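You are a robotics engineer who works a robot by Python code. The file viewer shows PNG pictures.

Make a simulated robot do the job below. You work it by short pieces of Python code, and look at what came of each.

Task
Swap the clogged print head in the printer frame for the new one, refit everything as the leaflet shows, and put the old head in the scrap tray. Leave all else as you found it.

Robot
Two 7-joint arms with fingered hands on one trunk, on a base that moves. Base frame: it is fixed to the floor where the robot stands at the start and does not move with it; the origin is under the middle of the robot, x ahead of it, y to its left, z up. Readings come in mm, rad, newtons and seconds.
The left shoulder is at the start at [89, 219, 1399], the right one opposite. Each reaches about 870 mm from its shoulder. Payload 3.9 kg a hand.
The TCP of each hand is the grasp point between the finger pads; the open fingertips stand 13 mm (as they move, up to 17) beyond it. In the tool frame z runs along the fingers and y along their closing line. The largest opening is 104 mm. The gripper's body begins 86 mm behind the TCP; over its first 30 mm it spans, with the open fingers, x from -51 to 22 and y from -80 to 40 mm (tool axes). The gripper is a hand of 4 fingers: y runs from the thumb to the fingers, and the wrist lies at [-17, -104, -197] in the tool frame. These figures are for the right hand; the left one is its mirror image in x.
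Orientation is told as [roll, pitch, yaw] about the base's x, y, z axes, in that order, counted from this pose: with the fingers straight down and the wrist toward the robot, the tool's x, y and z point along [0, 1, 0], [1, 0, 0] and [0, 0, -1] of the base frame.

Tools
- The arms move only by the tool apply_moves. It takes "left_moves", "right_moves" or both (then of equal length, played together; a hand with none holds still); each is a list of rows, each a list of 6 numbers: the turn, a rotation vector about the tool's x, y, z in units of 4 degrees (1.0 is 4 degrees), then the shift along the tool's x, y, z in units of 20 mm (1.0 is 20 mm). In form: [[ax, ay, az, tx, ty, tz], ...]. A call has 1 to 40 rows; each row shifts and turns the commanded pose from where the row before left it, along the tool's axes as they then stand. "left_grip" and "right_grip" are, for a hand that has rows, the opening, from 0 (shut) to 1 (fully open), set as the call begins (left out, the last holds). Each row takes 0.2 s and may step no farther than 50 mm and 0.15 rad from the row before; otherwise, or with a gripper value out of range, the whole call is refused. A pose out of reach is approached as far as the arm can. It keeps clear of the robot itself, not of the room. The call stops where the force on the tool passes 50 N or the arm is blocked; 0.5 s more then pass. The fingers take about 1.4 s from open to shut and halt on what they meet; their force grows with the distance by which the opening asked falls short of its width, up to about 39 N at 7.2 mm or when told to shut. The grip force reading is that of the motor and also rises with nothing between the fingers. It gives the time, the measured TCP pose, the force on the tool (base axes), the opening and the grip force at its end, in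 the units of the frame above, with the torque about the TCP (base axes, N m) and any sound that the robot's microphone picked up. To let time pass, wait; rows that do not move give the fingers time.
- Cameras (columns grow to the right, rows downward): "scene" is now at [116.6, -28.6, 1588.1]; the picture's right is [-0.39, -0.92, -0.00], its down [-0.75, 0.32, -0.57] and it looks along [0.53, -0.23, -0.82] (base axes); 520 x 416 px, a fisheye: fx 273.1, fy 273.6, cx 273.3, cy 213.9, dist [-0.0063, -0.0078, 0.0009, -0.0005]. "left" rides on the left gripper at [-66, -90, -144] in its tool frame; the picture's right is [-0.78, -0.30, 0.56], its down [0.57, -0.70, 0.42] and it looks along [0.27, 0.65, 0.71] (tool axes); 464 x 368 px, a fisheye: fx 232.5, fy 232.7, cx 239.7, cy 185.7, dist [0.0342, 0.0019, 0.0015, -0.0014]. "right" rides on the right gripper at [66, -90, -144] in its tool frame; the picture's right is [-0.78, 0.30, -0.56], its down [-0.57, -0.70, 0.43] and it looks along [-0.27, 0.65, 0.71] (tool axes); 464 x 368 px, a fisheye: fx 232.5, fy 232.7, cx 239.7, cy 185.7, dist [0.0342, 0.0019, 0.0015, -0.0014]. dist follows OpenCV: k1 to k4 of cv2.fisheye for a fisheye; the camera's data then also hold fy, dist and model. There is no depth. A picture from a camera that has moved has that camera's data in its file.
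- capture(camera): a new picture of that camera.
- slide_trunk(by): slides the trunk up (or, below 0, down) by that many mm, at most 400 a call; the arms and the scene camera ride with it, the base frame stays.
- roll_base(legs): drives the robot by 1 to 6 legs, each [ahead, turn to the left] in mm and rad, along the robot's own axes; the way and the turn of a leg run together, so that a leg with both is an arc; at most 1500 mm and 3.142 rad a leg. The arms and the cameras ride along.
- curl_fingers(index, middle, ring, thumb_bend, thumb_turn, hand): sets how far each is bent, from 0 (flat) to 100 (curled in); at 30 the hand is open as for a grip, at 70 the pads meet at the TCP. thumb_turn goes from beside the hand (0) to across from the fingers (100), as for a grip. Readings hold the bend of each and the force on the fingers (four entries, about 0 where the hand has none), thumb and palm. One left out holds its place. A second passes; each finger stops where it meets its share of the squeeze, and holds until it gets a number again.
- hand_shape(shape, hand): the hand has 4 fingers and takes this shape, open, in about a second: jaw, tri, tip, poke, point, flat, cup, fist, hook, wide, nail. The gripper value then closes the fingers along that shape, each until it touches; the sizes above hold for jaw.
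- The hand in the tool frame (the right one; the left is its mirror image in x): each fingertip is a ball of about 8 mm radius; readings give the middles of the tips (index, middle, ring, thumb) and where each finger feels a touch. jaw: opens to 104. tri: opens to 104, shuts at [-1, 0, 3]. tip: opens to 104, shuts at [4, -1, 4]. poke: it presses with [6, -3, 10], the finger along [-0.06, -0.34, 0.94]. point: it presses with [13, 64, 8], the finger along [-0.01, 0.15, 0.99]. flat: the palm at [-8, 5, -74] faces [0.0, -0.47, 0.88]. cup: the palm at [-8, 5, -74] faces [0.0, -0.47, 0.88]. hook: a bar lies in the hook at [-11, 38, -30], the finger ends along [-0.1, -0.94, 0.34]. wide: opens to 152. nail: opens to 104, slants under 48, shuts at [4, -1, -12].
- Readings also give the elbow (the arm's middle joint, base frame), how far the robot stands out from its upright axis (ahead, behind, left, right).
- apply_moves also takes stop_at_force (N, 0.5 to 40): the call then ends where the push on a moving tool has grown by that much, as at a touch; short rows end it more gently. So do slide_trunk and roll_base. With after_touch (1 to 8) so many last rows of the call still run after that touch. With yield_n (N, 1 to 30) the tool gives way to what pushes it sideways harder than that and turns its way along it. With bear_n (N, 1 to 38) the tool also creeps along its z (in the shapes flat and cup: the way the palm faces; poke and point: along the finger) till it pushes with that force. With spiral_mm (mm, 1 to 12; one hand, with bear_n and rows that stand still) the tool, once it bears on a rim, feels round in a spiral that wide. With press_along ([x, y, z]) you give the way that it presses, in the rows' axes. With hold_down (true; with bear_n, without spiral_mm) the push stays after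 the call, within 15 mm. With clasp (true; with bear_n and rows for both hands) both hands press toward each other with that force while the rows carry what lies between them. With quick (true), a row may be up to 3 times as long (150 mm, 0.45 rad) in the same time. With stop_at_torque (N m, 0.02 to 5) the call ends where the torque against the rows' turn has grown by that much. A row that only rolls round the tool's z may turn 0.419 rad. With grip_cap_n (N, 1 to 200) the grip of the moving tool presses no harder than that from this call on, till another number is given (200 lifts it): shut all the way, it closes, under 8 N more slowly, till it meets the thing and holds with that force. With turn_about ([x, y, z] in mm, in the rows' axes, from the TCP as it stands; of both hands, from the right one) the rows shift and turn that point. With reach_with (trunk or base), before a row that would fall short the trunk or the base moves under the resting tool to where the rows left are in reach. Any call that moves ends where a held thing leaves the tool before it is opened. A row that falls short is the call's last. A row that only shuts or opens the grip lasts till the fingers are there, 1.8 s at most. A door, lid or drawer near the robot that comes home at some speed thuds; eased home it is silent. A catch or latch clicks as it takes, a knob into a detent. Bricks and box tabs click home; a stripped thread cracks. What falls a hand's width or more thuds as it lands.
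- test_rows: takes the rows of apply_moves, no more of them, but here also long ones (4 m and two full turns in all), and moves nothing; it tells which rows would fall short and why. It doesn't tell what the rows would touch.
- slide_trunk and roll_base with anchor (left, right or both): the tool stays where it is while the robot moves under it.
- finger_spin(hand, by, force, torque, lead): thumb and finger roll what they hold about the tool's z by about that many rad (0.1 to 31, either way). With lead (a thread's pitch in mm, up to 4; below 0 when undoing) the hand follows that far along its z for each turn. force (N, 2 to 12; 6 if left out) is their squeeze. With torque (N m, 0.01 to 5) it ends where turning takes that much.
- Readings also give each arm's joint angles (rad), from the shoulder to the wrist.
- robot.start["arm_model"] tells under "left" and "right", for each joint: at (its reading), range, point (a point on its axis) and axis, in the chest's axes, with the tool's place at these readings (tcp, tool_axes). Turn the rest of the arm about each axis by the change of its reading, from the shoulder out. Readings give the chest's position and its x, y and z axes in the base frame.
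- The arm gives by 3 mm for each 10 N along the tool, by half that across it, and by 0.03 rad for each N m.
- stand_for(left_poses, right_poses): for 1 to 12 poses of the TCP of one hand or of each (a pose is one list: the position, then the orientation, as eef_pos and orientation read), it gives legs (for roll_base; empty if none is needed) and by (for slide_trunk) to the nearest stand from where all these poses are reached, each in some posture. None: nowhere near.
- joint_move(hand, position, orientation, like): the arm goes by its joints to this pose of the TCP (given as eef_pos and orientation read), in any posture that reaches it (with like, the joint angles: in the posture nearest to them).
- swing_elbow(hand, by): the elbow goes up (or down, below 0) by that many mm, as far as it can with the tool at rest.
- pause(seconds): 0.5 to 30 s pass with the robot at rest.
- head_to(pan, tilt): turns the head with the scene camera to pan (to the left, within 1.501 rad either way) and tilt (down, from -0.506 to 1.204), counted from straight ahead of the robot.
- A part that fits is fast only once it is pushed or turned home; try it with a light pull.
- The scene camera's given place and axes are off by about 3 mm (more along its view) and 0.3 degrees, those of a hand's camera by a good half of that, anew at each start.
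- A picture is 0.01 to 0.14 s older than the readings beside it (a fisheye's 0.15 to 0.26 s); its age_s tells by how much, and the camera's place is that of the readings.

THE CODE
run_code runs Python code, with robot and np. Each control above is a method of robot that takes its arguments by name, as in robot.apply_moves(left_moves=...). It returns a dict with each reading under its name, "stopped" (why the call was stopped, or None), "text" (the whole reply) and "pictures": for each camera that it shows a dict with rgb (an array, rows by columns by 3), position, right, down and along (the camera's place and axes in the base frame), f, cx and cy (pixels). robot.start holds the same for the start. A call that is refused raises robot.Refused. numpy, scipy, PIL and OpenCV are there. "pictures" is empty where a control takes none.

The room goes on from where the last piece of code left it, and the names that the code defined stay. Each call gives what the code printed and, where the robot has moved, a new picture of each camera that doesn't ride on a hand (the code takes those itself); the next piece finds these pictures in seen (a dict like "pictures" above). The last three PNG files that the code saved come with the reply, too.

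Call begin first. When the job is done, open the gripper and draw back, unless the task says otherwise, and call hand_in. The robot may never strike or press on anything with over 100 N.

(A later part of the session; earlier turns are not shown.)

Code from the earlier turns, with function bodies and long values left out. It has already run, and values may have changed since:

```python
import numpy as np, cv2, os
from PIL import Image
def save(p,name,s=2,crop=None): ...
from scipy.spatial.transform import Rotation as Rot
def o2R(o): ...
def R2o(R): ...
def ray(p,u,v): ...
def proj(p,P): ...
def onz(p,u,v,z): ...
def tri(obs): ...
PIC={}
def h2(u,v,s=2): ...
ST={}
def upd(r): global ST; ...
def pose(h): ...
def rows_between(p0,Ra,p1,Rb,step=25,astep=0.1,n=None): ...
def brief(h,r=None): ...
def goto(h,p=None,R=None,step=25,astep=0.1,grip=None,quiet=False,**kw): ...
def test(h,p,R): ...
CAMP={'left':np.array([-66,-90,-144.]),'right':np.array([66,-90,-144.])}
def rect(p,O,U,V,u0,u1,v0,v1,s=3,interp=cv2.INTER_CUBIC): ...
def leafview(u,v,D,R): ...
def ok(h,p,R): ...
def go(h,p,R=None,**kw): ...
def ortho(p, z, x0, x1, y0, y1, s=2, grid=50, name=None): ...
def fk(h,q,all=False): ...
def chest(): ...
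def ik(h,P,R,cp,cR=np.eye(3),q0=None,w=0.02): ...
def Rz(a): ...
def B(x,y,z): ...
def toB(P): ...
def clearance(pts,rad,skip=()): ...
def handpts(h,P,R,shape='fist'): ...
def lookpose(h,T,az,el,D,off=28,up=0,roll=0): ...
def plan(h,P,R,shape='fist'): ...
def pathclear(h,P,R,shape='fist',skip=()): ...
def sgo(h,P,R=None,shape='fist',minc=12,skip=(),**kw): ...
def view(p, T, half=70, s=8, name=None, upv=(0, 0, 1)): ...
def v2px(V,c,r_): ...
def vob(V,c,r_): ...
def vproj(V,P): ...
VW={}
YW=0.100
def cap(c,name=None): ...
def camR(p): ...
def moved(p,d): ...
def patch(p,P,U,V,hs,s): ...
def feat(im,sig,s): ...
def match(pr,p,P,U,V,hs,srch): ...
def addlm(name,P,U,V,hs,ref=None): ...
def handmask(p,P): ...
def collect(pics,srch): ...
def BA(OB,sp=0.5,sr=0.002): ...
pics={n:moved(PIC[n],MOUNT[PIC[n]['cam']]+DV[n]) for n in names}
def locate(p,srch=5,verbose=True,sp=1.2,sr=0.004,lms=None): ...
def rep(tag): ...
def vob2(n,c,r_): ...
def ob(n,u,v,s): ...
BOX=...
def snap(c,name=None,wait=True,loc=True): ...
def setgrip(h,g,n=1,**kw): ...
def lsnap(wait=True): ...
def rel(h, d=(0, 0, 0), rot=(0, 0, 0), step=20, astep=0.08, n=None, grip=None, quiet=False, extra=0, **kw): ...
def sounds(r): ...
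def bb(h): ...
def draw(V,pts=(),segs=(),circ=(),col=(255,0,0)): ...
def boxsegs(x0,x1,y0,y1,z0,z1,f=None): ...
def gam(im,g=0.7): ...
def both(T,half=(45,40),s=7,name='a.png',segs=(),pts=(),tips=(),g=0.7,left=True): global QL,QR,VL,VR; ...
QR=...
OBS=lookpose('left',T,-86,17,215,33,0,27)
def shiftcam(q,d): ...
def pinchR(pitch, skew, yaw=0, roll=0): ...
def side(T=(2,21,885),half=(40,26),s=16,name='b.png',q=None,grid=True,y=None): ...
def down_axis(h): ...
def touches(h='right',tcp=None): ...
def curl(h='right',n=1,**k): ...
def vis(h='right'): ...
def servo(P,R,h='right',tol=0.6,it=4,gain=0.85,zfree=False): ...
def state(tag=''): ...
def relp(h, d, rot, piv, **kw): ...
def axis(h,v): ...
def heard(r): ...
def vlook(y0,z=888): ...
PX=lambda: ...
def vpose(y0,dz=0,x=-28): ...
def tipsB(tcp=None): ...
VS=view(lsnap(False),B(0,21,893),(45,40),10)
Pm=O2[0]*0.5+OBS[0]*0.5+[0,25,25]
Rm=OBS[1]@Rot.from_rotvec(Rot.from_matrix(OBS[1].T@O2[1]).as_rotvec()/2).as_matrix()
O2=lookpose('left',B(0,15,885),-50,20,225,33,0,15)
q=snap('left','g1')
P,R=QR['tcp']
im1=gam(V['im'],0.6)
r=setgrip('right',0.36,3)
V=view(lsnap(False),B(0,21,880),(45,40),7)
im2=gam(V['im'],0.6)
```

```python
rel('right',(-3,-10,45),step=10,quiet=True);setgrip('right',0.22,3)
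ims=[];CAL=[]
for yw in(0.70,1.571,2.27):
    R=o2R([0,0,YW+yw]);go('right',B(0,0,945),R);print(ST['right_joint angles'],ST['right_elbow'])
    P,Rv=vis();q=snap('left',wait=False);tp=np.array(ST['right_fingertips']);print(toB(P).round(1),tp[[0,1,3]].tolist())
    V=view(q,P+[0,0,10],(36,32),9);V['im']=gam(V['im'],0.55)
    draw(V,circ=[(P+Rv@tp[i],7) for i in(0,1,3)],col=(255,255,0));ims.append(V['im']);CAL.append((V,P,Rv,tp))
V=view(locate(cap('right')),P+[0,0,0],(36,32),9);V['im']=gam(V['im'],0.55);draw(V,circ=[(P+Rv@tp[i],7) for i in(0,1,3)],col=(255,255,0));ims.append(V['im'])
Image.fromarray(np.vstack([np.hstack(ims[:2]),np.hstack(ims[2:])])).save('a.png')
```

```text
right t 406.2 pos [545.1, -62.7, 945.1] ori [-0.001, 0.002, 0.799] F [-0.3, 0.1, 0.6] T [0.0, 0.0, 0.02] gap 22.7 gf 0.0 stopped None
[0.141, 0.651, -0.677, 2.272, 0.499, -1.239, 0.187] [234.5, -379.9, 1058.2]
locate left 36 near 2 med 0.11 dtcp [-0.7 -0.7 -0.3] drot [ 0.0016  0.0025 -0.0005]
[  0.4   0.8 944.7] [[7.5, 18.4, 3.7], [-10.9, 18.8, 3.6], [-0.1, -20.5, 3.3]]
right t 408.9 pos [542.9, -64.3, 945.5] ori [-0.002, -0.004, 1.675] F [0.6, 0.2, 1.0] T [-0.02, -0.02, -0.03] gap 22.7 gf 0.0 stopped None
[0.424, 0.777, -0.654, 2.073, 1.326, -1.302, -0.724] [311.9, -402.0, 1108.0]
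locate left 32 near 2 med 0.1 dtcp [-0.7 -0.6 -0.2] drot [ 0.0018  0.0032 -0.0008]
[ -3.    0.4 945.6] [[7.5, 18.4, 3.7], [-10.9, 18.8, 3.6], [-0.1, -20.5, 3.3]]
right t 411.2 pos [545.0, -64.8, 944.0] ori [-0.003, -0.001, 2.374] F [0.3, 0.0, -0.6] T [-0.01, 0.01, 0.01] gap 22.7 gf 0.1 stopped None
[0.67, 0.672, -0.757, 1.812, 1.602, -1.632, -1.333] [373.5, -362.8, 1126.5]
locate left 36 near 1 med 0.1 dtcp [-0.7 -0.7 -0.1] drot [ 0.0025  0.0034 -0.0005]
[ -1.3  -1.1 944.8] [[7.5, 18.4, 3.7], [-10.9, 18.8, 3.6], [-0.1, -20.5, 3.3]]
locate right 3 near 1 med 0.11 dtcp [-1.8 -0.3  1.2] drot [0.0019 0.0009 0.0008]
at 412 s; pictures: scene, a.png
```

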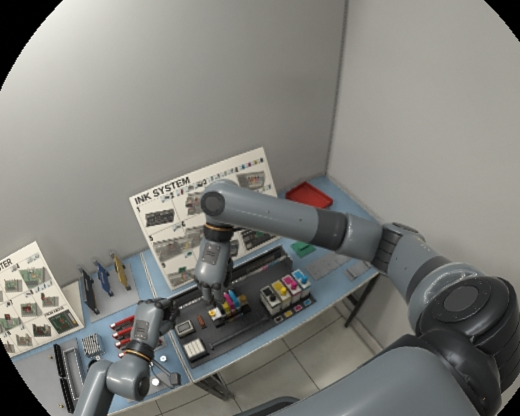

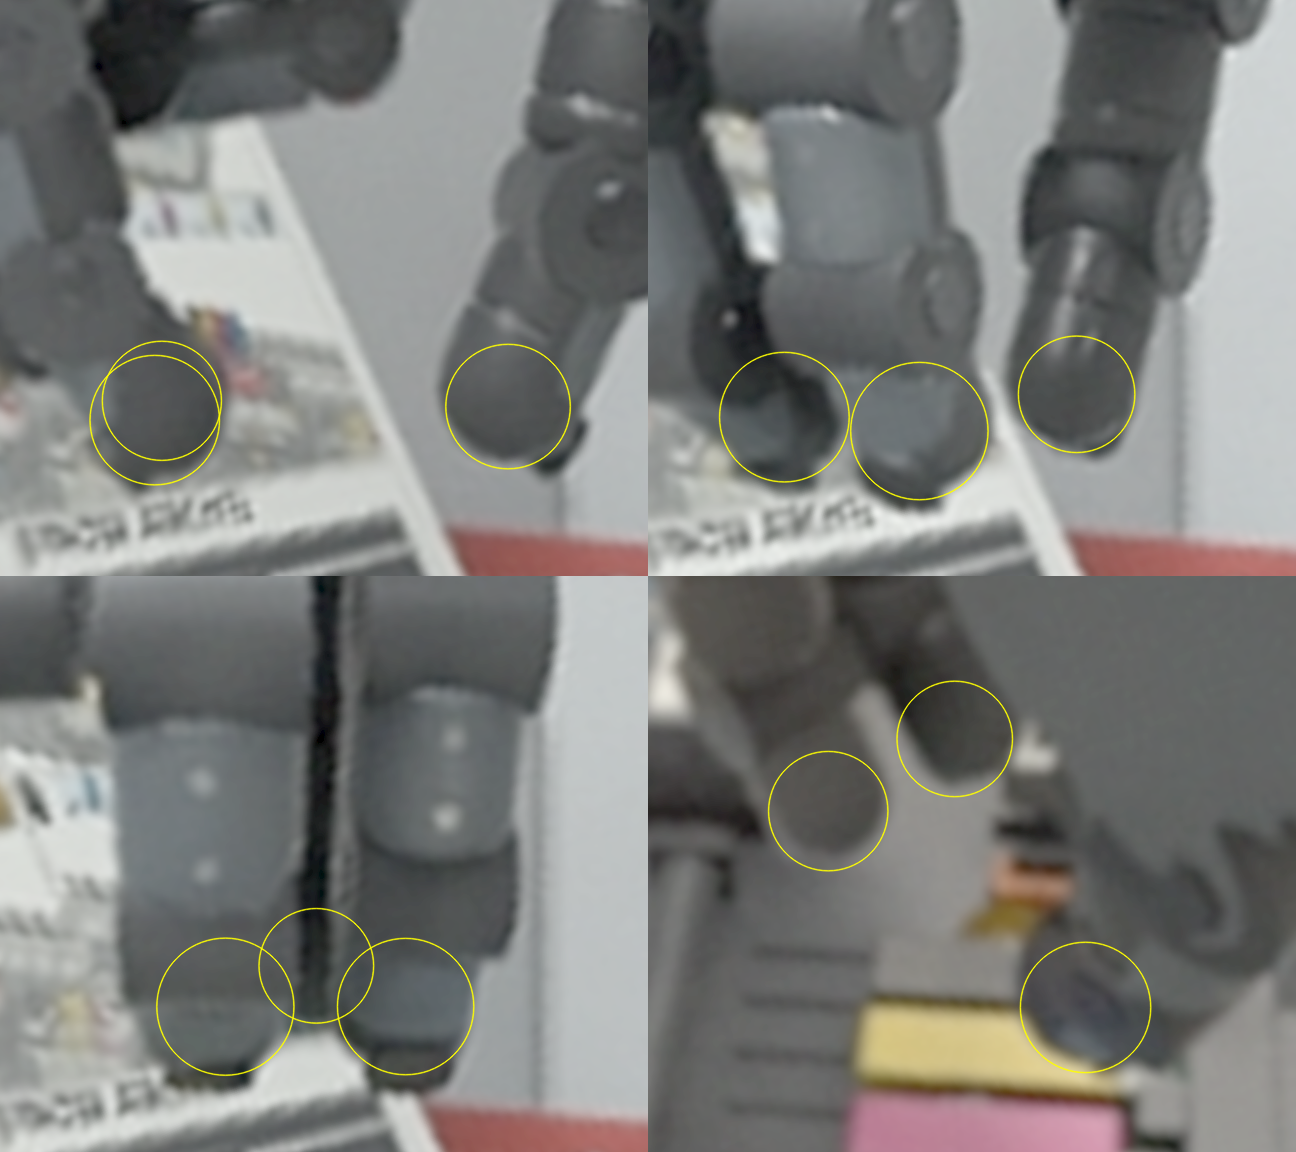

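```python
goto('right',B(-10,-60,975),o2R([0,-0.2,YW+0.6]))
upd(robot.hand_shape(shape='point',hand='left'));upd(robot.pause(seconds=1));cap('left');print(ST['left_fingertips'],ST['left_bend'])
TL=np.array(ST['left_fingertips'][0])
BOX['left']=(-90,35,70,165,840);BOX['other']=(-130,400,170,900,845)
def frameR(az,el,roll):
    az,el=np.radians(az),np.radians(el);z=np.array([np.cos(az)*np.cos(el),np.sin(az)*np.cos(el),-np.sin(el)]);y=np.array([np.cos(az)*np.sin(el),np.sin(az)*np.sin(el),np.cos(el)])
    R=np.stack([np.cross(y,z),y,z],1);return Rz(YW)@R@Rot.from_rotvec([0,0,np.radians(roll)]).as_matrix()
for az,el,roll in[(-75,40,-30),(-80,42,-20),(-85,45,-15),(-70,45,-25),(-90,38,-30),(-80,35,-40)]:
    R=frameR(az,el,roll);P=B(5,33,875)-R@TL;print(az,el,roll,'cam',toB(P+R@CAMP['left']).round(),end=' ');plan('left',P,R)
save(PIC['g1'],'b.png',1);save(cap('left'),'a.png',2)
```

```text
right t 415.5 pos [538.6, -124.3, 975.8] ori [-0.006, -0.201, 0.696] F [0.0, -0.3, 0.6] T [-0.01, 0.02, -0.04] gap 22.7 gf 0.1 stopped None
[[-12.9, 62.9, -0.1], [11.7, -7.4, -55.4], [29.8, -9.8, -60.1], [-19.0, 29.9, -25.6]] [29.0, 100.0, 100.0, 100.0, 87.0]
-75 40 -30 cam [-159.  174.  886.] [513.  -1. 828.] [-0.54 -0.73 -0.48] ('other', -28) ik 0.0 [ 0.34  0.86 -1.23  1.53 -2.38 -0.53 -2.76] mg 0.24 7 elb [ 275.  417. 1100.]
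-80 42 -20 cam [-129.  203.  878.] [525.   8. 828.] [-0.36 -0.77 -0.8 ] ('other', -24) ik 0.0 [ 0.67  0.88 -1.55  1.44 -2.37 -0.68 -2.71] mg 0.29 7 elb [ 344.  409. 1143.]
-85 45 -15 cam [-103.  221.  882.] [533.  13. 830.] [-0.25 -0.75 -1.02] ('other', -12) ik 0.0 [ 0.87  0.86 -1.74  1.39 -2.39 -0.74 -2.64] mg 0.36 7 elb [ 383.  394. 1174.]
-70 45 -25 cam [-164.  167.  895.] [513.   3. 831.] [-0.4  -0.7  -0.54] ('other', -9) ik 0.0 [ 0.21  0.85 -1.05  1.64 -2.49 -0.35 -2.81] mg 0.19 7 elb [ 242.  421. 1091.]
-90 38 -30 cam [-117.  212.  880.] [522.   5. 827.] [-0.57 -0.75 -0.72] ('other', -36) ik 0.0 [ 0.8   0.82 -1.73  1.33 -2.31 -0.82 -2.53] mg 0.47 7 elb [ 372.  389. 1152.]
-80 35 -40 cam [-161.  172.  890.] [507.  -8. 829.] [-0.74 -0.68 -0.33] ('other', -40) ik 0.0 [ 0.41  0.83 -1.34  1.48 -2.27 -0.63 -2.67] mg 0.34 7 elb [ 288.  410. 1101.]
at 418 s; pictures: scene, b.png, a.png
```

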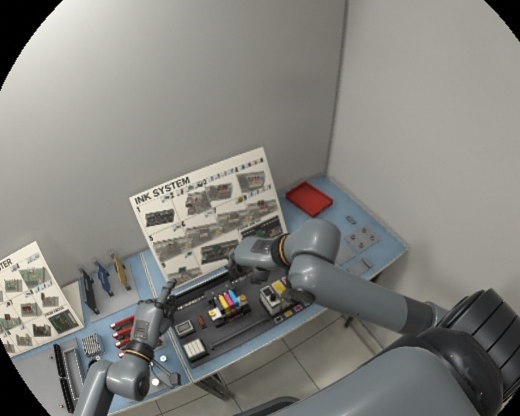

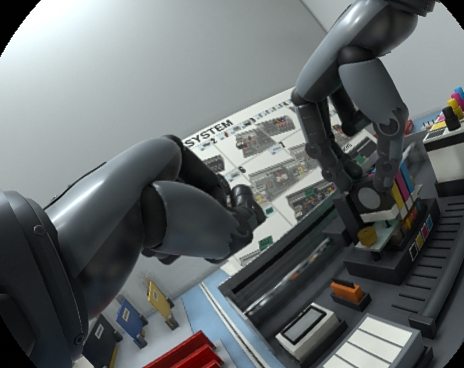

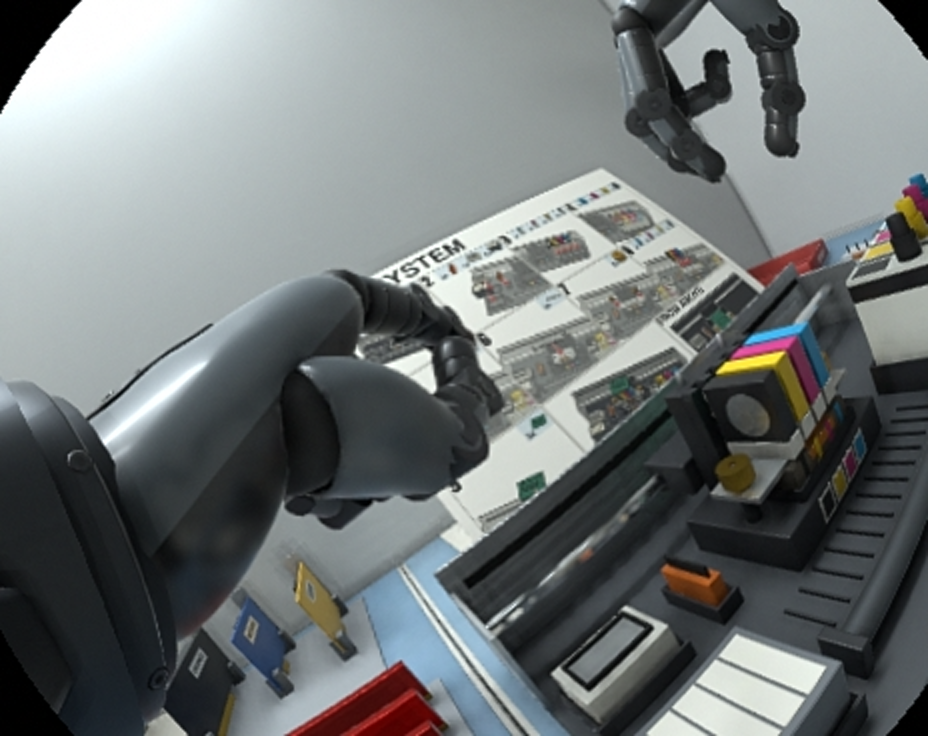

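```python
_old=handpts
def handpts(h,P,R,shape='fist'):
    sx=-1 if h=='right' else 1
    if shape not in('fist','point'): return _old(h,P,R,shape)
    S=[(x,33,-33,10) for x in(-8,11,30)]+[(x,0,-32,9) for x in(-8,11,30)]+[(x,-7,-55,9) for x in(11,30)]+[(x,35,-80,12) for x in(-8,11,35)]
    S+=[(-12,-25,-50,16),(-20,0,-28,12),(-20,16,-19,9),(-5,-35,-100,22),(10,0,-100,38),(15,-25,-129,35),(17,-60,-150,45),(17,-104,-197,55),(-66,-90,-144,26)]
    if shape=='point':S+=[(-12,50,-45,9)]
    S=np.array(S,float);S[:,0]*=sx
    return P+S[:,:3]@R.T,S[:,3]
for az,el,roll in[(-62,50,0),(-62,50,-10),(-70,50,-5),(-55,52,0),(-62,55,0)]:
    R=frameR(az,el,roll);P=B(-8,33,875)-R@TL;print(az,el,roll,'cam',toB(P+R@CAMP['left']).round(),toB(P+R@[17,-104,-197]).round(),clearance(*handpts('left',P,R,'point'),skip=('carr',)),end=' ');plan('left',P,R,'point')
print(toB(tri([ob('l4',660,828,3),ob('la6',632,467,3)])[0]),toB(tri([ob('l4',855,820,3),vob(VW['g1'],0,0)][:1]+[(pics['g1'],368.5,317)])[0]))
```

```text
-62 50 0 cam [-153.  193.  887.] [-101.  272.  919.] ('left', 1) [517.  15. 834.] [-0.   -0.7  -0.98] ('left', 1) ik 0.0 [ 0.35  0.95 -1.15  1.7  -2.61 -0.31 -2.9 ] mg 0.1 7 elb [ 274.  436. 1121.]
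-62 50 -10 cam [-172.  173.  894.] [-128.  260.  917.] ('left', 1) [507.  10. 834.] [-0.14 -0.69 -0.76] ('left', 1) ik 0.0 [ 0.15  0.88 -0.97  1.74 -2.63 -0.22 -2.89] mg 0.11 7 elb [ 228.  428. 1094.]
-70 50 -5 cam [-141.  204.  890.] [-81. 279. 917.] ('left', 1) [518.  15. 834.] [-0.07 -0.69 -1.01] ('left', 1) ik 0.0 [ 0.55  0.97 -1.35  1.63 -2.52 -0.41 -2.83] mg 0.17 7 elb [ 314.  433. 1145.]
-55 52 0 cam [-171.  174.  894.] [-128.  257.  927.] ('left', 4) [510.  14. 836.] [ 0.   -0.66 -0.86] ('carr', 3) ik 0.0 [ 0.11  0.88 -0.91  1.79 -2.71 -0.14 -2.94] mg 0.06 7 elb [ 219.  429. 1093.]
-62 55 0 cam [-152.  192.  905.] [-99. 267. 941.] ('left', 9) [515.  18. 839.] [ 0.   -0.61 -0.98] ('carr', 4) ik 0.0 [ 0.38  0.99 -1.14  1.77 -2.63 -0.17 -2.86] mg 0.15 7 elb [ 278.  442. 1132.]
[  5.92678611 150.18856782 886.4       ] [-39.91895655 106.94948966 841.2       ]
at 418 s; pictures: none, as the robot has not moved
```

```python
RH=frameR(-66,56,-4)
def holdpose(y0,dy=0,dz=0,x=-6): return B(x,y0+12+dy,877+dz)-RH@TL
plan('left',holdpose(21),RH,'point');plan('left',holdpose(21,25,20),RH,'point')
go('left',holdpose(21,40,60),RH);go('left',holdpose(21,25,20),RH);print(ST['left_joint angles'])
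q=snap('left','h1');save(q,'a.png',2);OQ=q
QR=snap('right',wait=False);save(QR,'b.png',2)
```

```text
[516.  18. 841.] [-0.05 -0.59 -0.97] ('carr', 5) ik 0.0 [ 0.45  1.01 -1.21  1.77 -2.58 -0.18 -2.81] mg 0.19 7 elb [ 293.  443. 1143.]
[513.  43. 861.] [-0.05 -0.59 -0.97] ('sideL', 31) ik 0.0 [ 0.47  1.12 -1.22  1.84 -2.56 -0.2  -2.79] mg 0.22 7 elb [ 288.  462. 1169.]
left t 419.7 pos [510.9, 58.4, 900.6] ori [-0.043, -0.595, -0.966] F [0.1, -0.7, 0.7] T [0.01, -0.02, 0.02] gap 0.1 gf 0.0 stopped None
left t 420.4 pos [510.7, 42.3, 859.5] ori [-0.045, -0.595, -0.974] F [-0.5, 0.0, -0.3] T [0.01, 0.0, -0.03] gap 0.1 gf 0.0 stopped None
[0.429, 1.114, -1.166, 1.864, -2.684, -0.182, -2.684]
locate left 20 near 0 med 0.12 dtcp [-1.1 -0.2  0.8] drot [ 0.0014 -0.0003 -0.0023]
locate right 16 near 1 med 0.25 dtcp [-0.1  0.9  0. ] drot [-0.0006 -0.0056 -0.005 ]
at 421 s; pictures: scene, a.png, b.png
```

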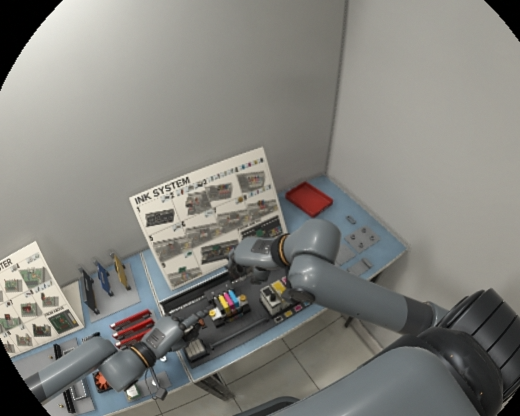

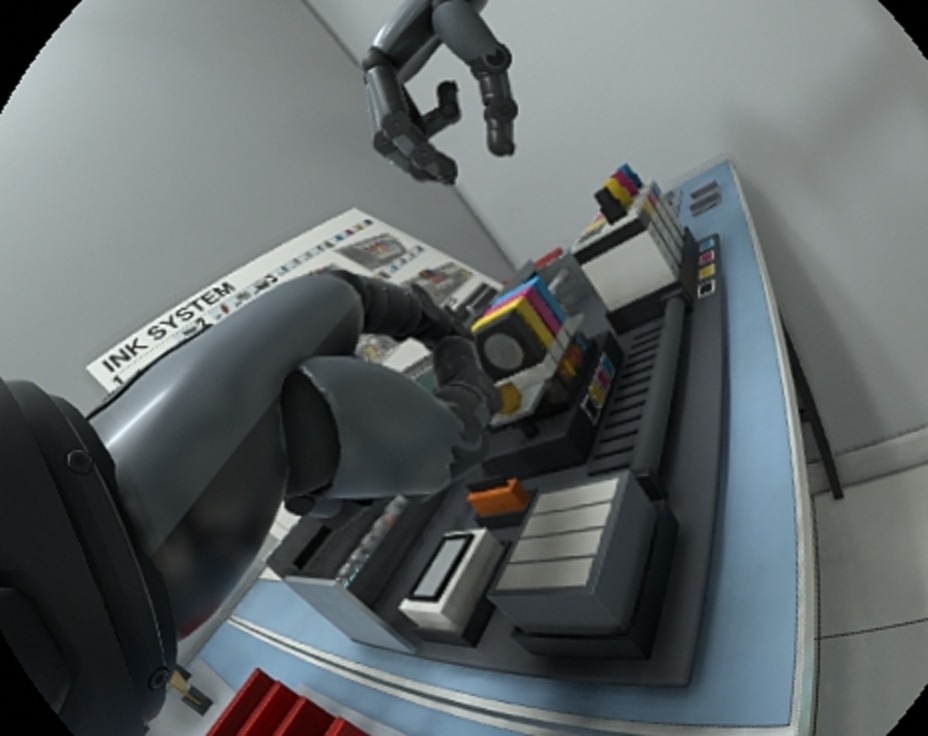

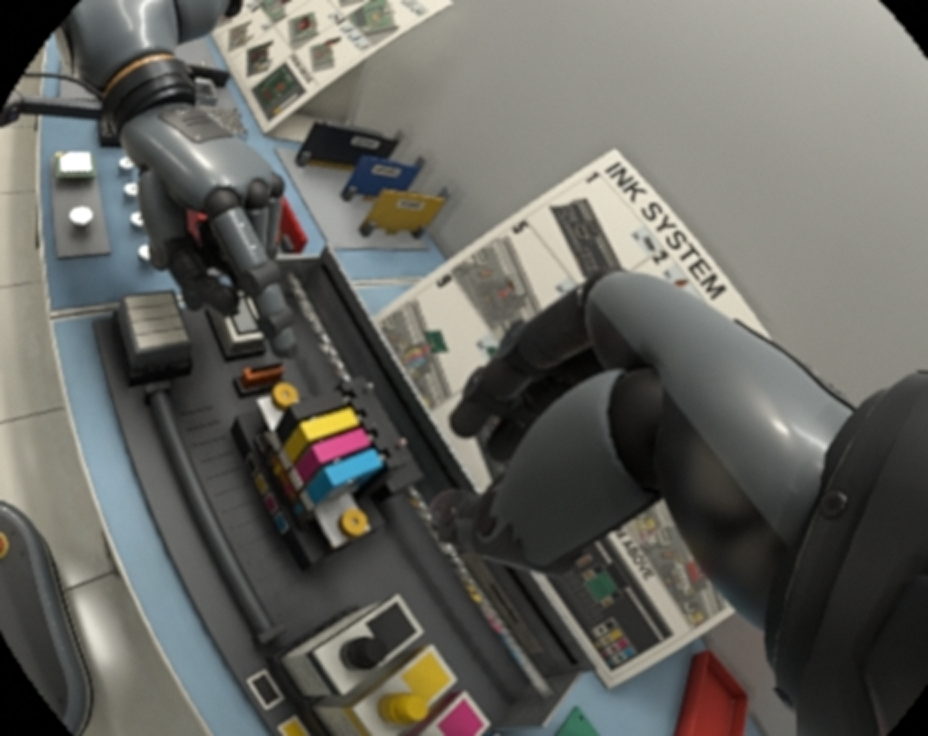

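```python
go('left',holdpose(21,5,2),RH,step=8);bb('left')
RP=o2R([0,0,YW+np.pi/2])
go('right',B(3,15,960),RP);print(ST['right_joint angles'])
print(test('right',B(3,21,905),RP))
go('right',B(3,21,915),RP,step=8,stop_at_force=4);bb('right');bb('left')
q=snap('left','h2');V=view(q,B(0,21,890),(50,45),7);QR=snap('right',wait=False);V2=view(QR,B(0,25,890),(50,45),7)
Image.fromarray(gam(np.hstack([V['im'],V2['im']]))).save('a.png');save(q,'b.png',2)
```

```text
left t 421.9 pos [516.1, 25.0, 847.0] ori [-0.045, -0.596, -0.973] F [0.1, -0.2, -0.2] T [-0.02, 0.03, 0.02] gap 0.1 gf 0.1 stopped None
left B [-18.8  91.1 847. ] ori [-0.045 -0.596 -1.073] F [ 0.1 -0.2 -0.2] T [-0.02  0.03  0.02] gap 0.1 gf 0.1 ff [0.0, 0.0, 0.1, 0.1, 0.0, 0.0] stop: None
right t 424.4 pos [545.9, -47.7, 959.0] ori [0.0, -0.002, 1.666] F [0.0, -0.2, 0.7] T [-0.03, -0.02, 0.0] gap 22.7 gf 0.1 stopped None
[0.48, 0.759, -0.684, 2.077, 1.318, -1.304, -0.658]
every row is in reach
right fingertips at the last pose, as now bent (base frame): [[535.0, -24.0, 902.0], [553.0, -22.0, 902.0], [575.0, -46.0, 960.0], [546.0, -62.0, 903.0]]
right t 426.6 pos [545.0, -42.2, 915.5] ori [0.002, 0.001, 1.676] F [-0.8, 0.0, 0.7] T [-0.03, -0.01, -0.02] gap 22.7 gf 0.0 stopped None
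right B [  3.2  21.3 915.5] ori [0.002 0.001 1.576] F [-0.8  0.1  0.7] T [-0.03 -0.01 -0.02] gap 22.7 gf 0.0 ff [0.0, 0.0, 0.1, 0.1, 0.0, 0.1] stop: None
left B [-19.   90.8 846.6] ori [-0.045 -0.596 -1.073] F [-0.8  0.2  1.2] T [0.   0.   0.01] gap 0.1 gf 0.0 ff [0.0, 0.0, 0.0, 0.0, 0.1, 0.0] stop: None
locate left 7 near 0 med 0.1 dtcp [ 0.6 -1.3  1.2] drot [ 0.0009 -0.0011 -0.0023]
locate right 6 near 0 med 0.12 dtcp [-0.3 -0.  -1.2] drot [0.0004 0.0022 0.0002]
at 427 s; pictures: scene, a.png, b.png
```

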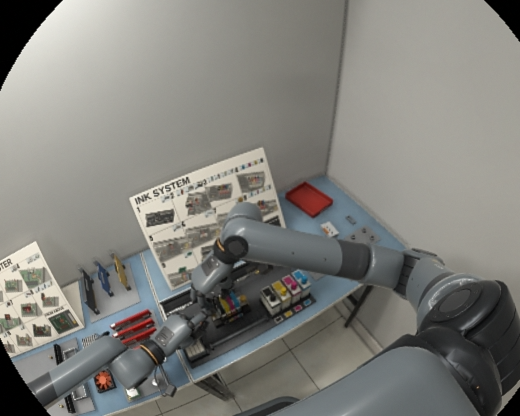

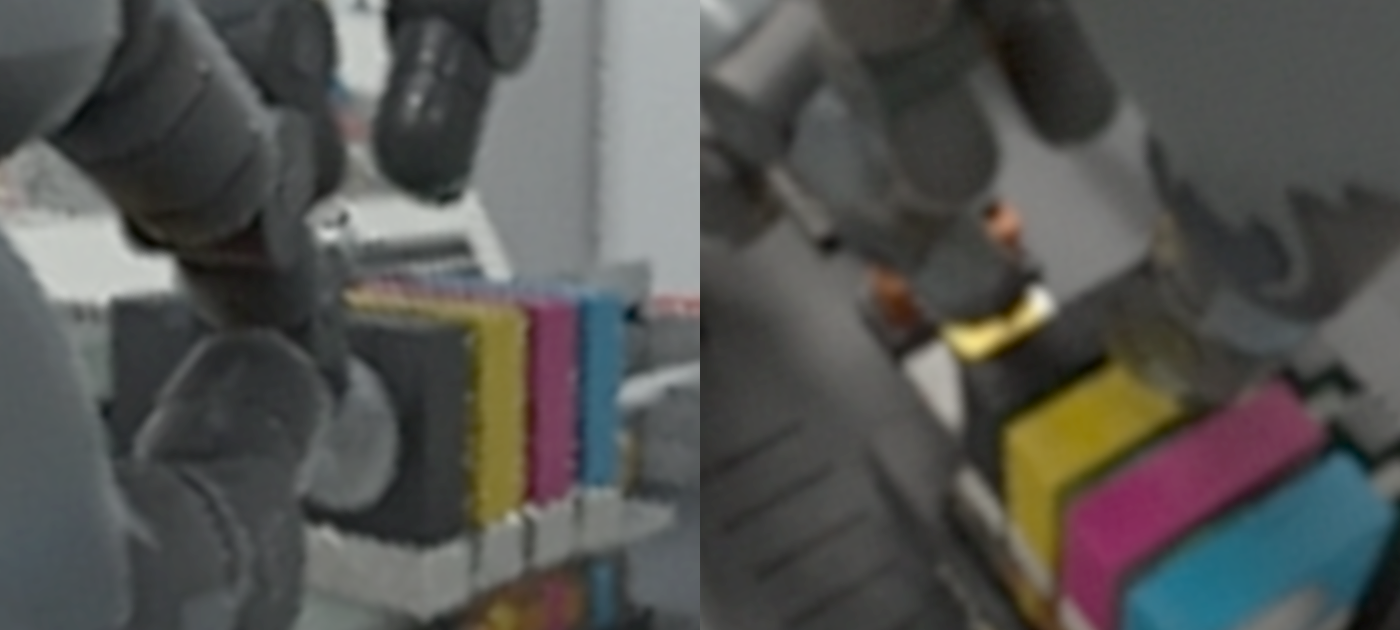

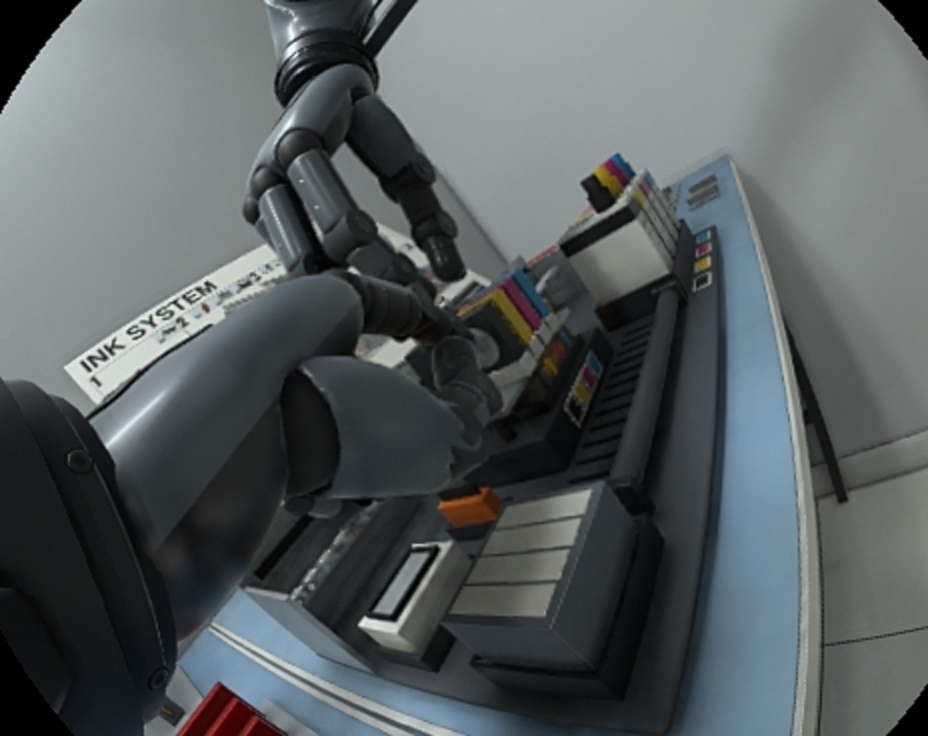

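```python
def holdpose(y0,dy=0,dz=0,x=-12.5): return B(x,y0+12+dy,872.5+dz)-RH@TL
go('right',B(3,5,965),RP)
go('left',holdpose(21,27,18),RH,step=10)
upd(robot.hand_shape(shape='jaw',hand='right'));setgrip('right',0.8,3,grip_cap_n=30)
RLift=pinchR(-0.62,0.0);TJ=np.array(ST['right_fingertips'][3]);print(TJ)
def liftpose(y0,dx=0,dz=0): return B(-28+dx,y0,858.5+dz)-RLift@TJ
go('right',B(-10,10,965),o2R([0,-0.2,YW+0.4]))
go('right',liftpose(21,-4,45),RLift);print(ST['right_joint angles'],ST['right_elbow'])
go('right',liftpose(21,-2,8),RLift,step=10)
P,R=vis();rel('right',(liftpose(21)-P)@Rz(YW),quiet=True)
OQ=snap('left','h3')
def tlook(y0,z=875,half=(45,40),tips=(3,)):
    return both(B(-5,y0,z),half=half,s=7,tips=tips,segs=[(B(18,y0,890.5),B(-18,y0,890.5)),(B(-18,y0,890.5),B(-18,y0,850))])
tlook(21);
```

```text
right t 428.1 pos [546.0, -58.9, 965.6] ori [-0.001, -0.002, 1.666] F [-0.6, 0.0, 0.4] T [-0.01, 0.01, 0.01] gap 22.7 gf 0.0 stopped None
left t 429.1 pos [508.8, 44.2, 854.2] ori [-0.044, -0.593, -0.966] F [0.3, -0.4, 0.6] T [-0.03, -0.01, 0.02] gap 0.1 gf 0.1 stopped None
[ -0.3 -49.8   3.6]
right t 434.0 pos [532.1, -54.8, 965.0] ori [0.004, -0.203, 0.497] F [-0.7, -0.6, 0.0] T [0.03, 0.04, -0.03] gap 81.9 gf 0.0 stopped None
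right t 435.7 pos [550.8, -41.5, 936.1] ori [-0.007, -0.618, 0.108] F [-0.3, 1.1, 0.3] T [-0.02, 0.0, -0.01] gap 81.9 gf 0.1 stopped None
[-0.459, 0.171, -0.724, 1.997, -1.169, -0.557, 1.107] [56.7, -246.3, 1025.8]
right t 436.8 pos [548.7, -42.8, 898.3] ori [-0.003, -0.624, 0.104] F [-0.6, -0.2, 0.1] T [-0.04, 0.01, 0.04] gap 81.9 gf 0.0 stopped None
locate left 10 near 0 med 0.09 dtcp [-0.4 -0.1  0.3] drot [ 0.0002 -0.0001 -0.0006]
locate right 22 near 3 med 0.16 dtcp [-0.5  0.4  0.7] drot [ 0.0007 -0.0003 -0.0065]
vis tcp B [ 10.09  22.78 891.29] ori [-0.0002 -0.6214 -0.001 ]
tips B [[-28.3, 22.5, 859.4]]
at 439 s; pictures: scene, a.png
```

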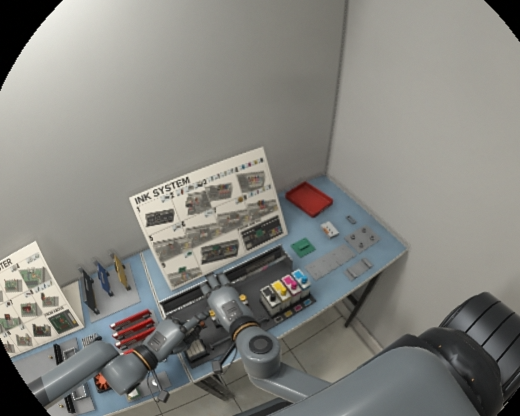

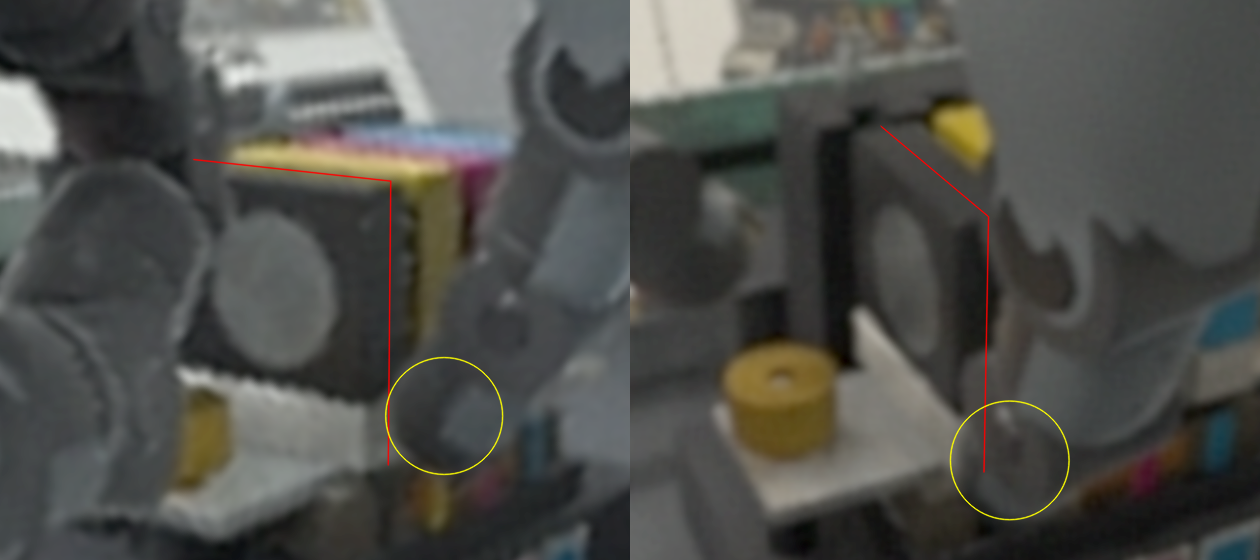

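```python
r=rel('right',(7,-1.5,-0.5),n=5,extra=2,quiet=True);bb('right');print(touches(),heard(r),tipsB()[2])
r=rel('right',(0,0,10),n=8,extra=2,quiet=True);bb('right');print(touches(),heard(r),tipsB()[2])
tlook(21,880);
```

```text
right B [ 17.6  21.1 889.3] ori [-0.003 -0.618  0.005] F [-1.1 -0.3  0.1] T [ 0.03  0.06 -0.03] gap 84.7 gf 0.0 ff [0.1, 0.0, 0.0, 0.0, 1.3, 0.1] stop: None
[None, None, None, [-15.2, 20.2, 857.5]] [] [-23.2  20.9 856.3]
right B [ 17.8  20.9 899.6] ori [-0.003 -0.618  0.005] F [-2.8  0.2 -0.3] T [0.01 0.07 0.01] gap 84.3 gf 0.0 ff [0.1, 0.0, 0.0, 0.1, 2.3, 0.0] stop: None
[None, None, None, [-14.5, 20.8, 868.3]] [] [-21.8  21.5 868.1]
locate right 23 near 2 med 0.15 dtcp [-0.6  0.8 -0.3] drot [ 0.0015 -0.0023 -0.0054]
vis tcp B [ 17.44  21.52 898.96] ori [-0.0014 -0.6204 -0.0014]
tips B [[-21.7, 21.5, 867.8]]
at 444 s; pictures: scene, a.png
```

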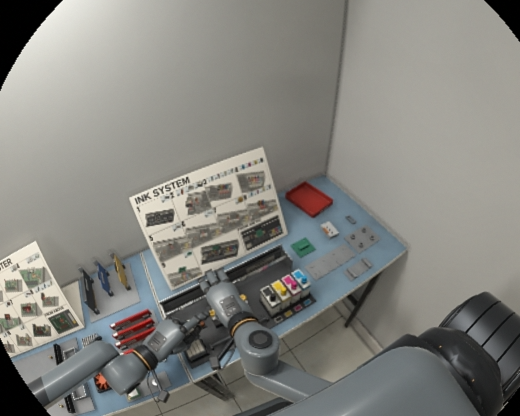

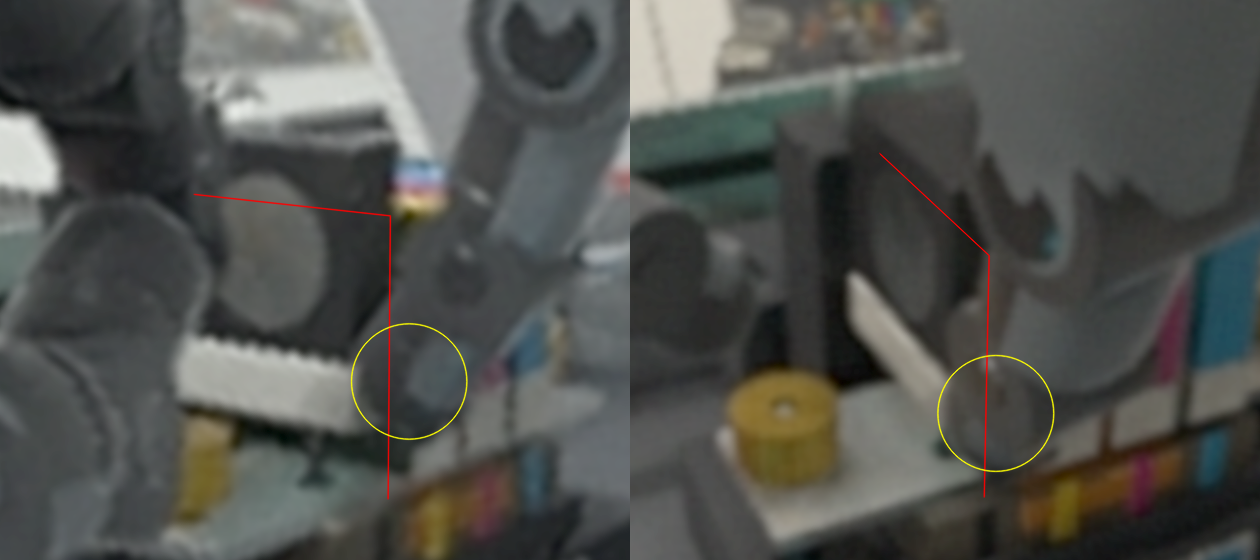

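```python
state()
```

```text
right B [ 18.   20.7 899.3] ori [ 0.    -0.621  0.007] F [-1.3 -0.1 -0.5] T [-0.03  0.04  0.  ] gap 82.2 gf 0.0 ff [0.0, 0.1, 0.0, 0.1, 2.0, 0.1] stop: None
      touch [None, None, None, [-14.6, 20.6, 867.4]] tips [10.9, 49.7, 4.0] [-0.1, -50.0, 2.6] [38.0, 38.0, 38.0, 39.0, 98.0]
at 445 s; pictures: scene
```

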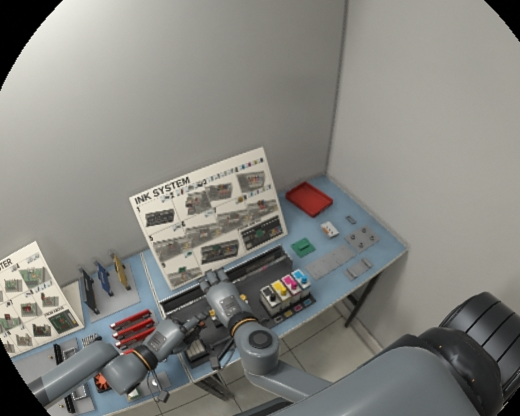

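```python
OQ=snap('left','lstandby')
bb('left')
print(RLift.round(3),TJ,RH.round(3),TL)
P,R=tlook(21,880,half=(50,45))
save(OQ,'b.png') if False else Image.fromarray(gam(OQ['rgb'],0.7)).resize((928,736),Image.LANCZOS).save('b.png')
```

```text
locate left 10 near 0 med 0.09 dtcp [-0.6  0.3  0.3] drot [ 0.0006 -0.0001 -0.0009]
left B [-24.2 110.9 854.2] ori [-0.043 -0.595 -1.067] F [-0.1  0.2 -0.7] T [0.03 0.06 0.04] gap 0.1 gf 0.1 ff [0.0, 0.0, 0.0, 0.0, 0.1, 0.0] stop: None
[[-0.1    0.81   0.578]
 [ 0.995  0.081  0.058]
 [ 0.     0.581 -0.814]] [ -0.3 -49.8   3.6] [[ 0.838  0.471  0.277]
 [ 0.545 -0.684 -0.486]
 [-0.039  0.558 -0.829]] [-12.9  62.9  -0.1]
locate right 23 near 2 med 0.15 dtcp [-0.4  0.8 -0.3] drot [ 0.0015 -0.0023 -0.0053]
vis tcp B [ 17.42  21.57 899.17] ori [-0.0005 -0.6235 -0.0022]
tips B [[-21.7, 21.6, 867.9]]
at 446 s; pictures: scene, a.png, b.png
```

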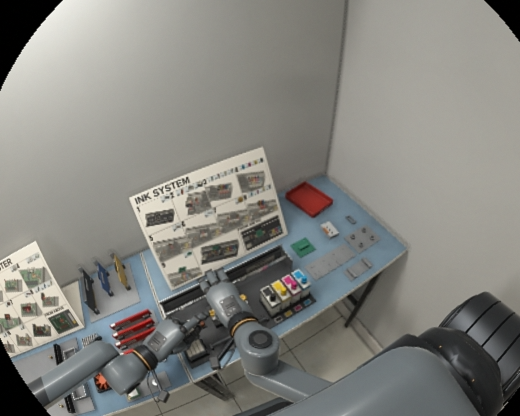

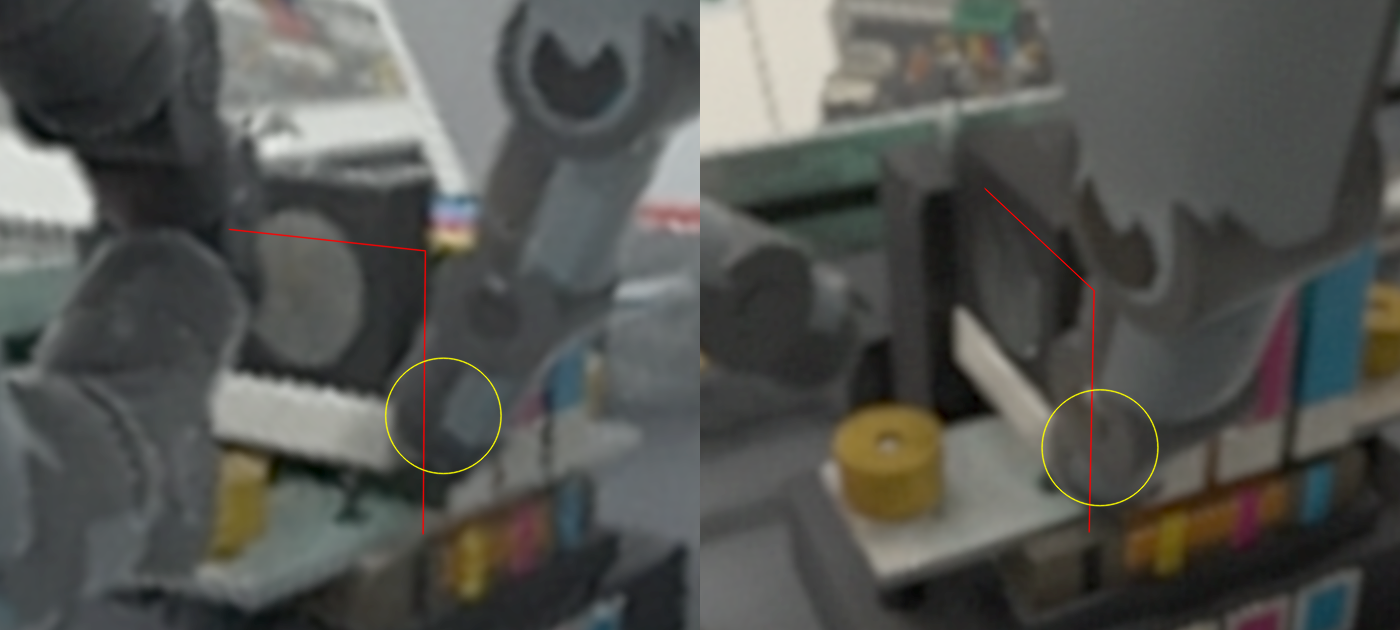

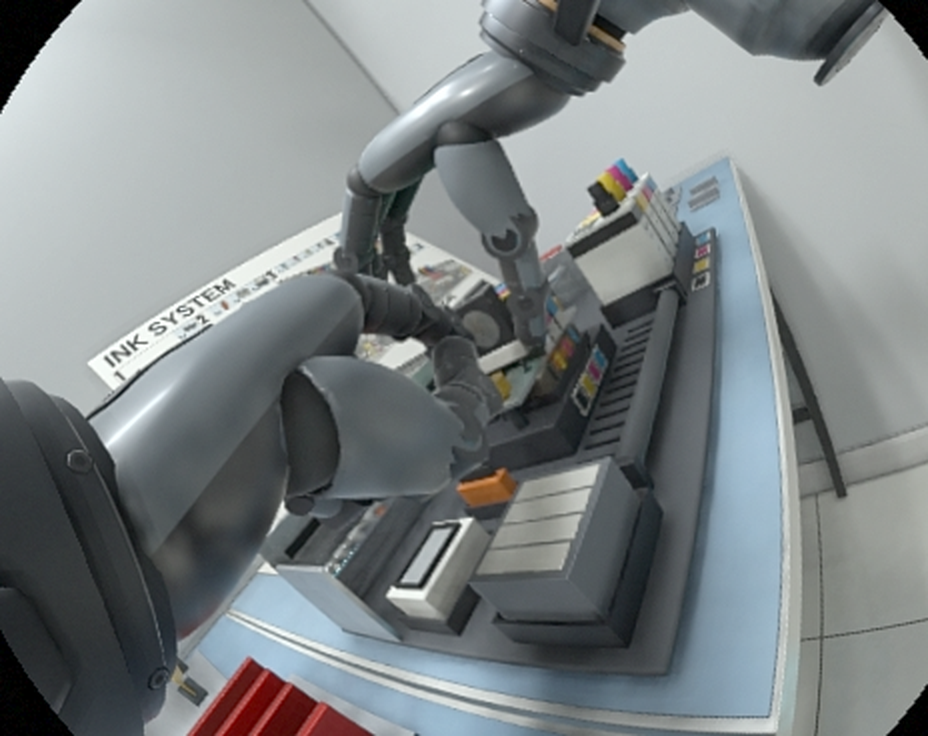

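```python
r=rel('right',(0,0,6),n=4,extra=1)
state()
P,R=tlook(21,880,half=(50,45))
```

```text
right B [ 16.2  20.7 904.7] ori [ 0.    -0.621  0.004] F [-2.   0.2  0.5] T [ 0.02  0.07 -0.02] gap 82.1 gf 0.0 ff [0.1, 0.0, 0.0, 0.0, 2.2, 0.0] stop: None
   >> right joints allow a turn about the tool's z of: [0.524, -2.618]
right B [ 16.2  20.8 904.9] ori [ 0.    -0.621  0.004] F [-2.2 -0.4 -0.2] T [-0.    0.08 -0.03] gap 81.6 gf 0.0 ff [0.1, 0.0, 0.1, 0.0, 2.3, 0.1] stop: None
      touch [None, None, None, [-15.7, 20.9, 873.7]] tips [10.9, 49.7, 4.0] [0.0, -49.8, 1.7] [38.0, 38.0, 38.0, 40.0, 98.0]
locate right 22 near 3 med 0.16 dtcp [ 0.7 -0.7  1.2] drot [ 0.0006 -0.0034 -0.0064]
vis tcp B [ 16.47  20.14 906.29] ori [-0.0027 -0.6225 -0.0015]
tips B [[-21.7, 19.3, 874.8]]
at 448 s; pictures: scene, a.png
```

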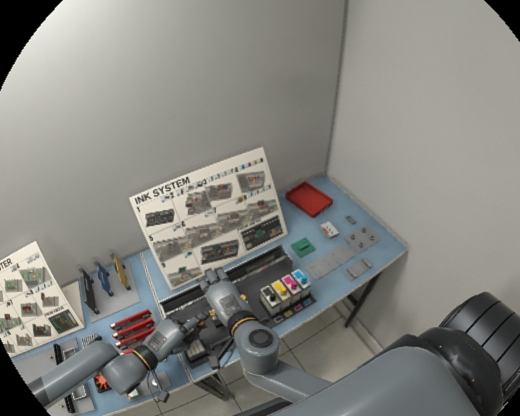

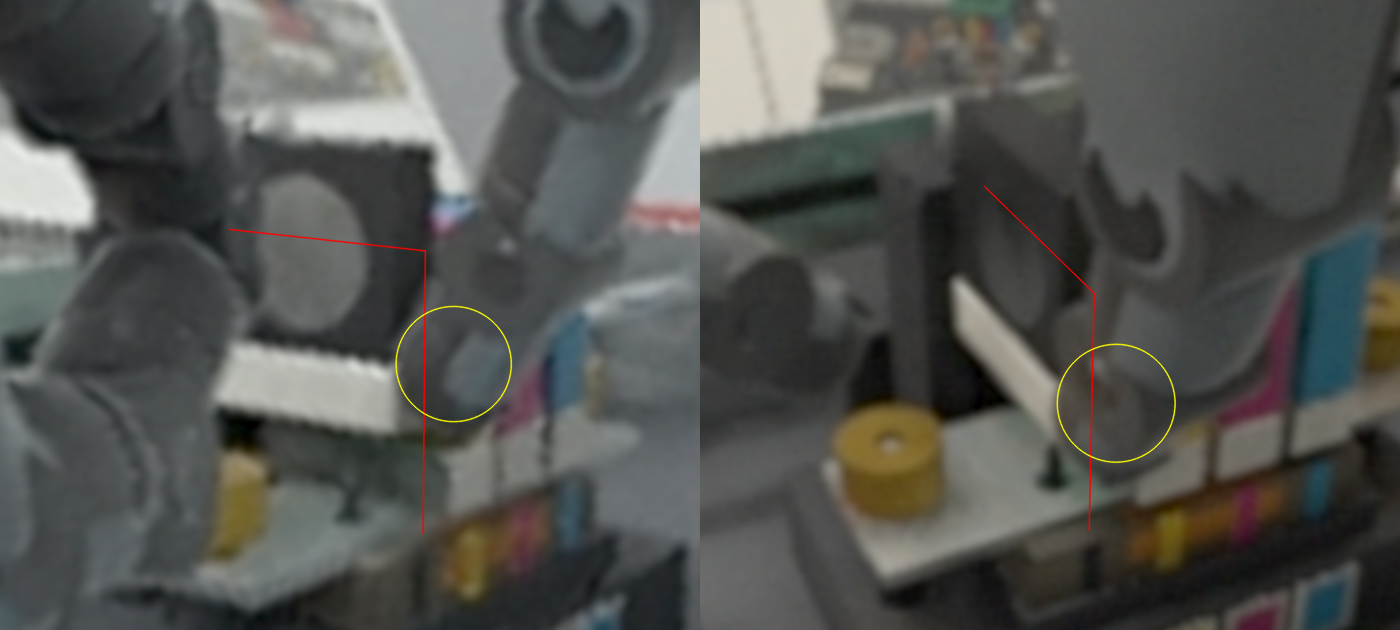

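```python
r=rel('right',(0,0,2),n=2,extra=1)
r=go('left',holdpose(21,12,6,x=-11),RH,step=8,stop_at_force=3)
r=go('left',holdpose(21,5,3,x=-11),RH,step=4,stop_at_force=3)
bb('left');state()
OQ=snap('left');P,R=OQ['tcp'];print('left tip',toB(P+R@np.array(ST['left_fingertips'][0])).round(1), ST['left_fingertips'][0])
P,R=tlook(21,880,half=(50,45))
```

```text
right B [ 16.8  22.1 907.2] ori [-0.003 -0.619  0.005] F [-1.5 -0.7 -1.1] T [-0.01  0.05  0.  ] gap 82.6 gf 0.1 ff [0.1, 0.0, 0.0, 0.1, 2.2, 0.0] stop: None
   >> right joints allow a turn about the tool's z of: [0.524, -2.618]
left t 450.3 pos [508.0, 29.9, 842.8] ori [-0.051, -0.59, -0.963] F [-0.7, 0.0, -0.3] T [-0.04, -0.02, -0.01] gap 0.1 gf 0.0 stopped None
left t 451.1 pos [512.3, 23.2, 839.9] ori [-0.051, -0.589, -0.973] F [-0.1, -0.5, -0.3] T [0.02, -0.01, -0.04] gap 0.1 gf 0.1 stopped None
left B [-22.8  89.7 839.9] ori [-0.051 -0.589 -1.073] F [-0.1 -0.5 -0.3] T [ 0.02 -0.01 -0.04] gap 0.1 gf 0.1 ff [0.1, 0.0, 0.0, 0.0, 0.0, 0.1] stop: None
right B [ 16.8  22.1 907.2] ori [-0.003 -0.619  0.005] F [-2.4  0.8 -2. ] T [0.01 0.05 0.01] gap 84.4 gf 0.1 ff [0.0, 0.0, 0.1, 0.0, 2.2, 0.1] stop: None
      touch [None, None, None, [-15.0, 22.9, 876.0]] tips [10.9, 49.7, 4.0] [0.7, -50.3, 3.1] [38.0, 38.0, 38.0, 38.0, 98.0]
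locate left 13 near 1 med 0.12 dtcp [ 0.5 -1.6  1.2] drot [0.0011 0.     0.0007]
left tip [ -8.9  36.5 876.5] [-12.9, 62.9, -0.1]
locate right 22 near 2 med 0.19 dtcp [-1.1 -0.7  0.6] drot [ 0.0005 -0.0013 -0.0051]
vis tcp B [ 15.75  21.44 907.76] ori [-0.0015 -0.6234  0.0017]
tips B [[-23.3, 22.1, 875.9]]
at 453 s; pictures: scene, a.png
```

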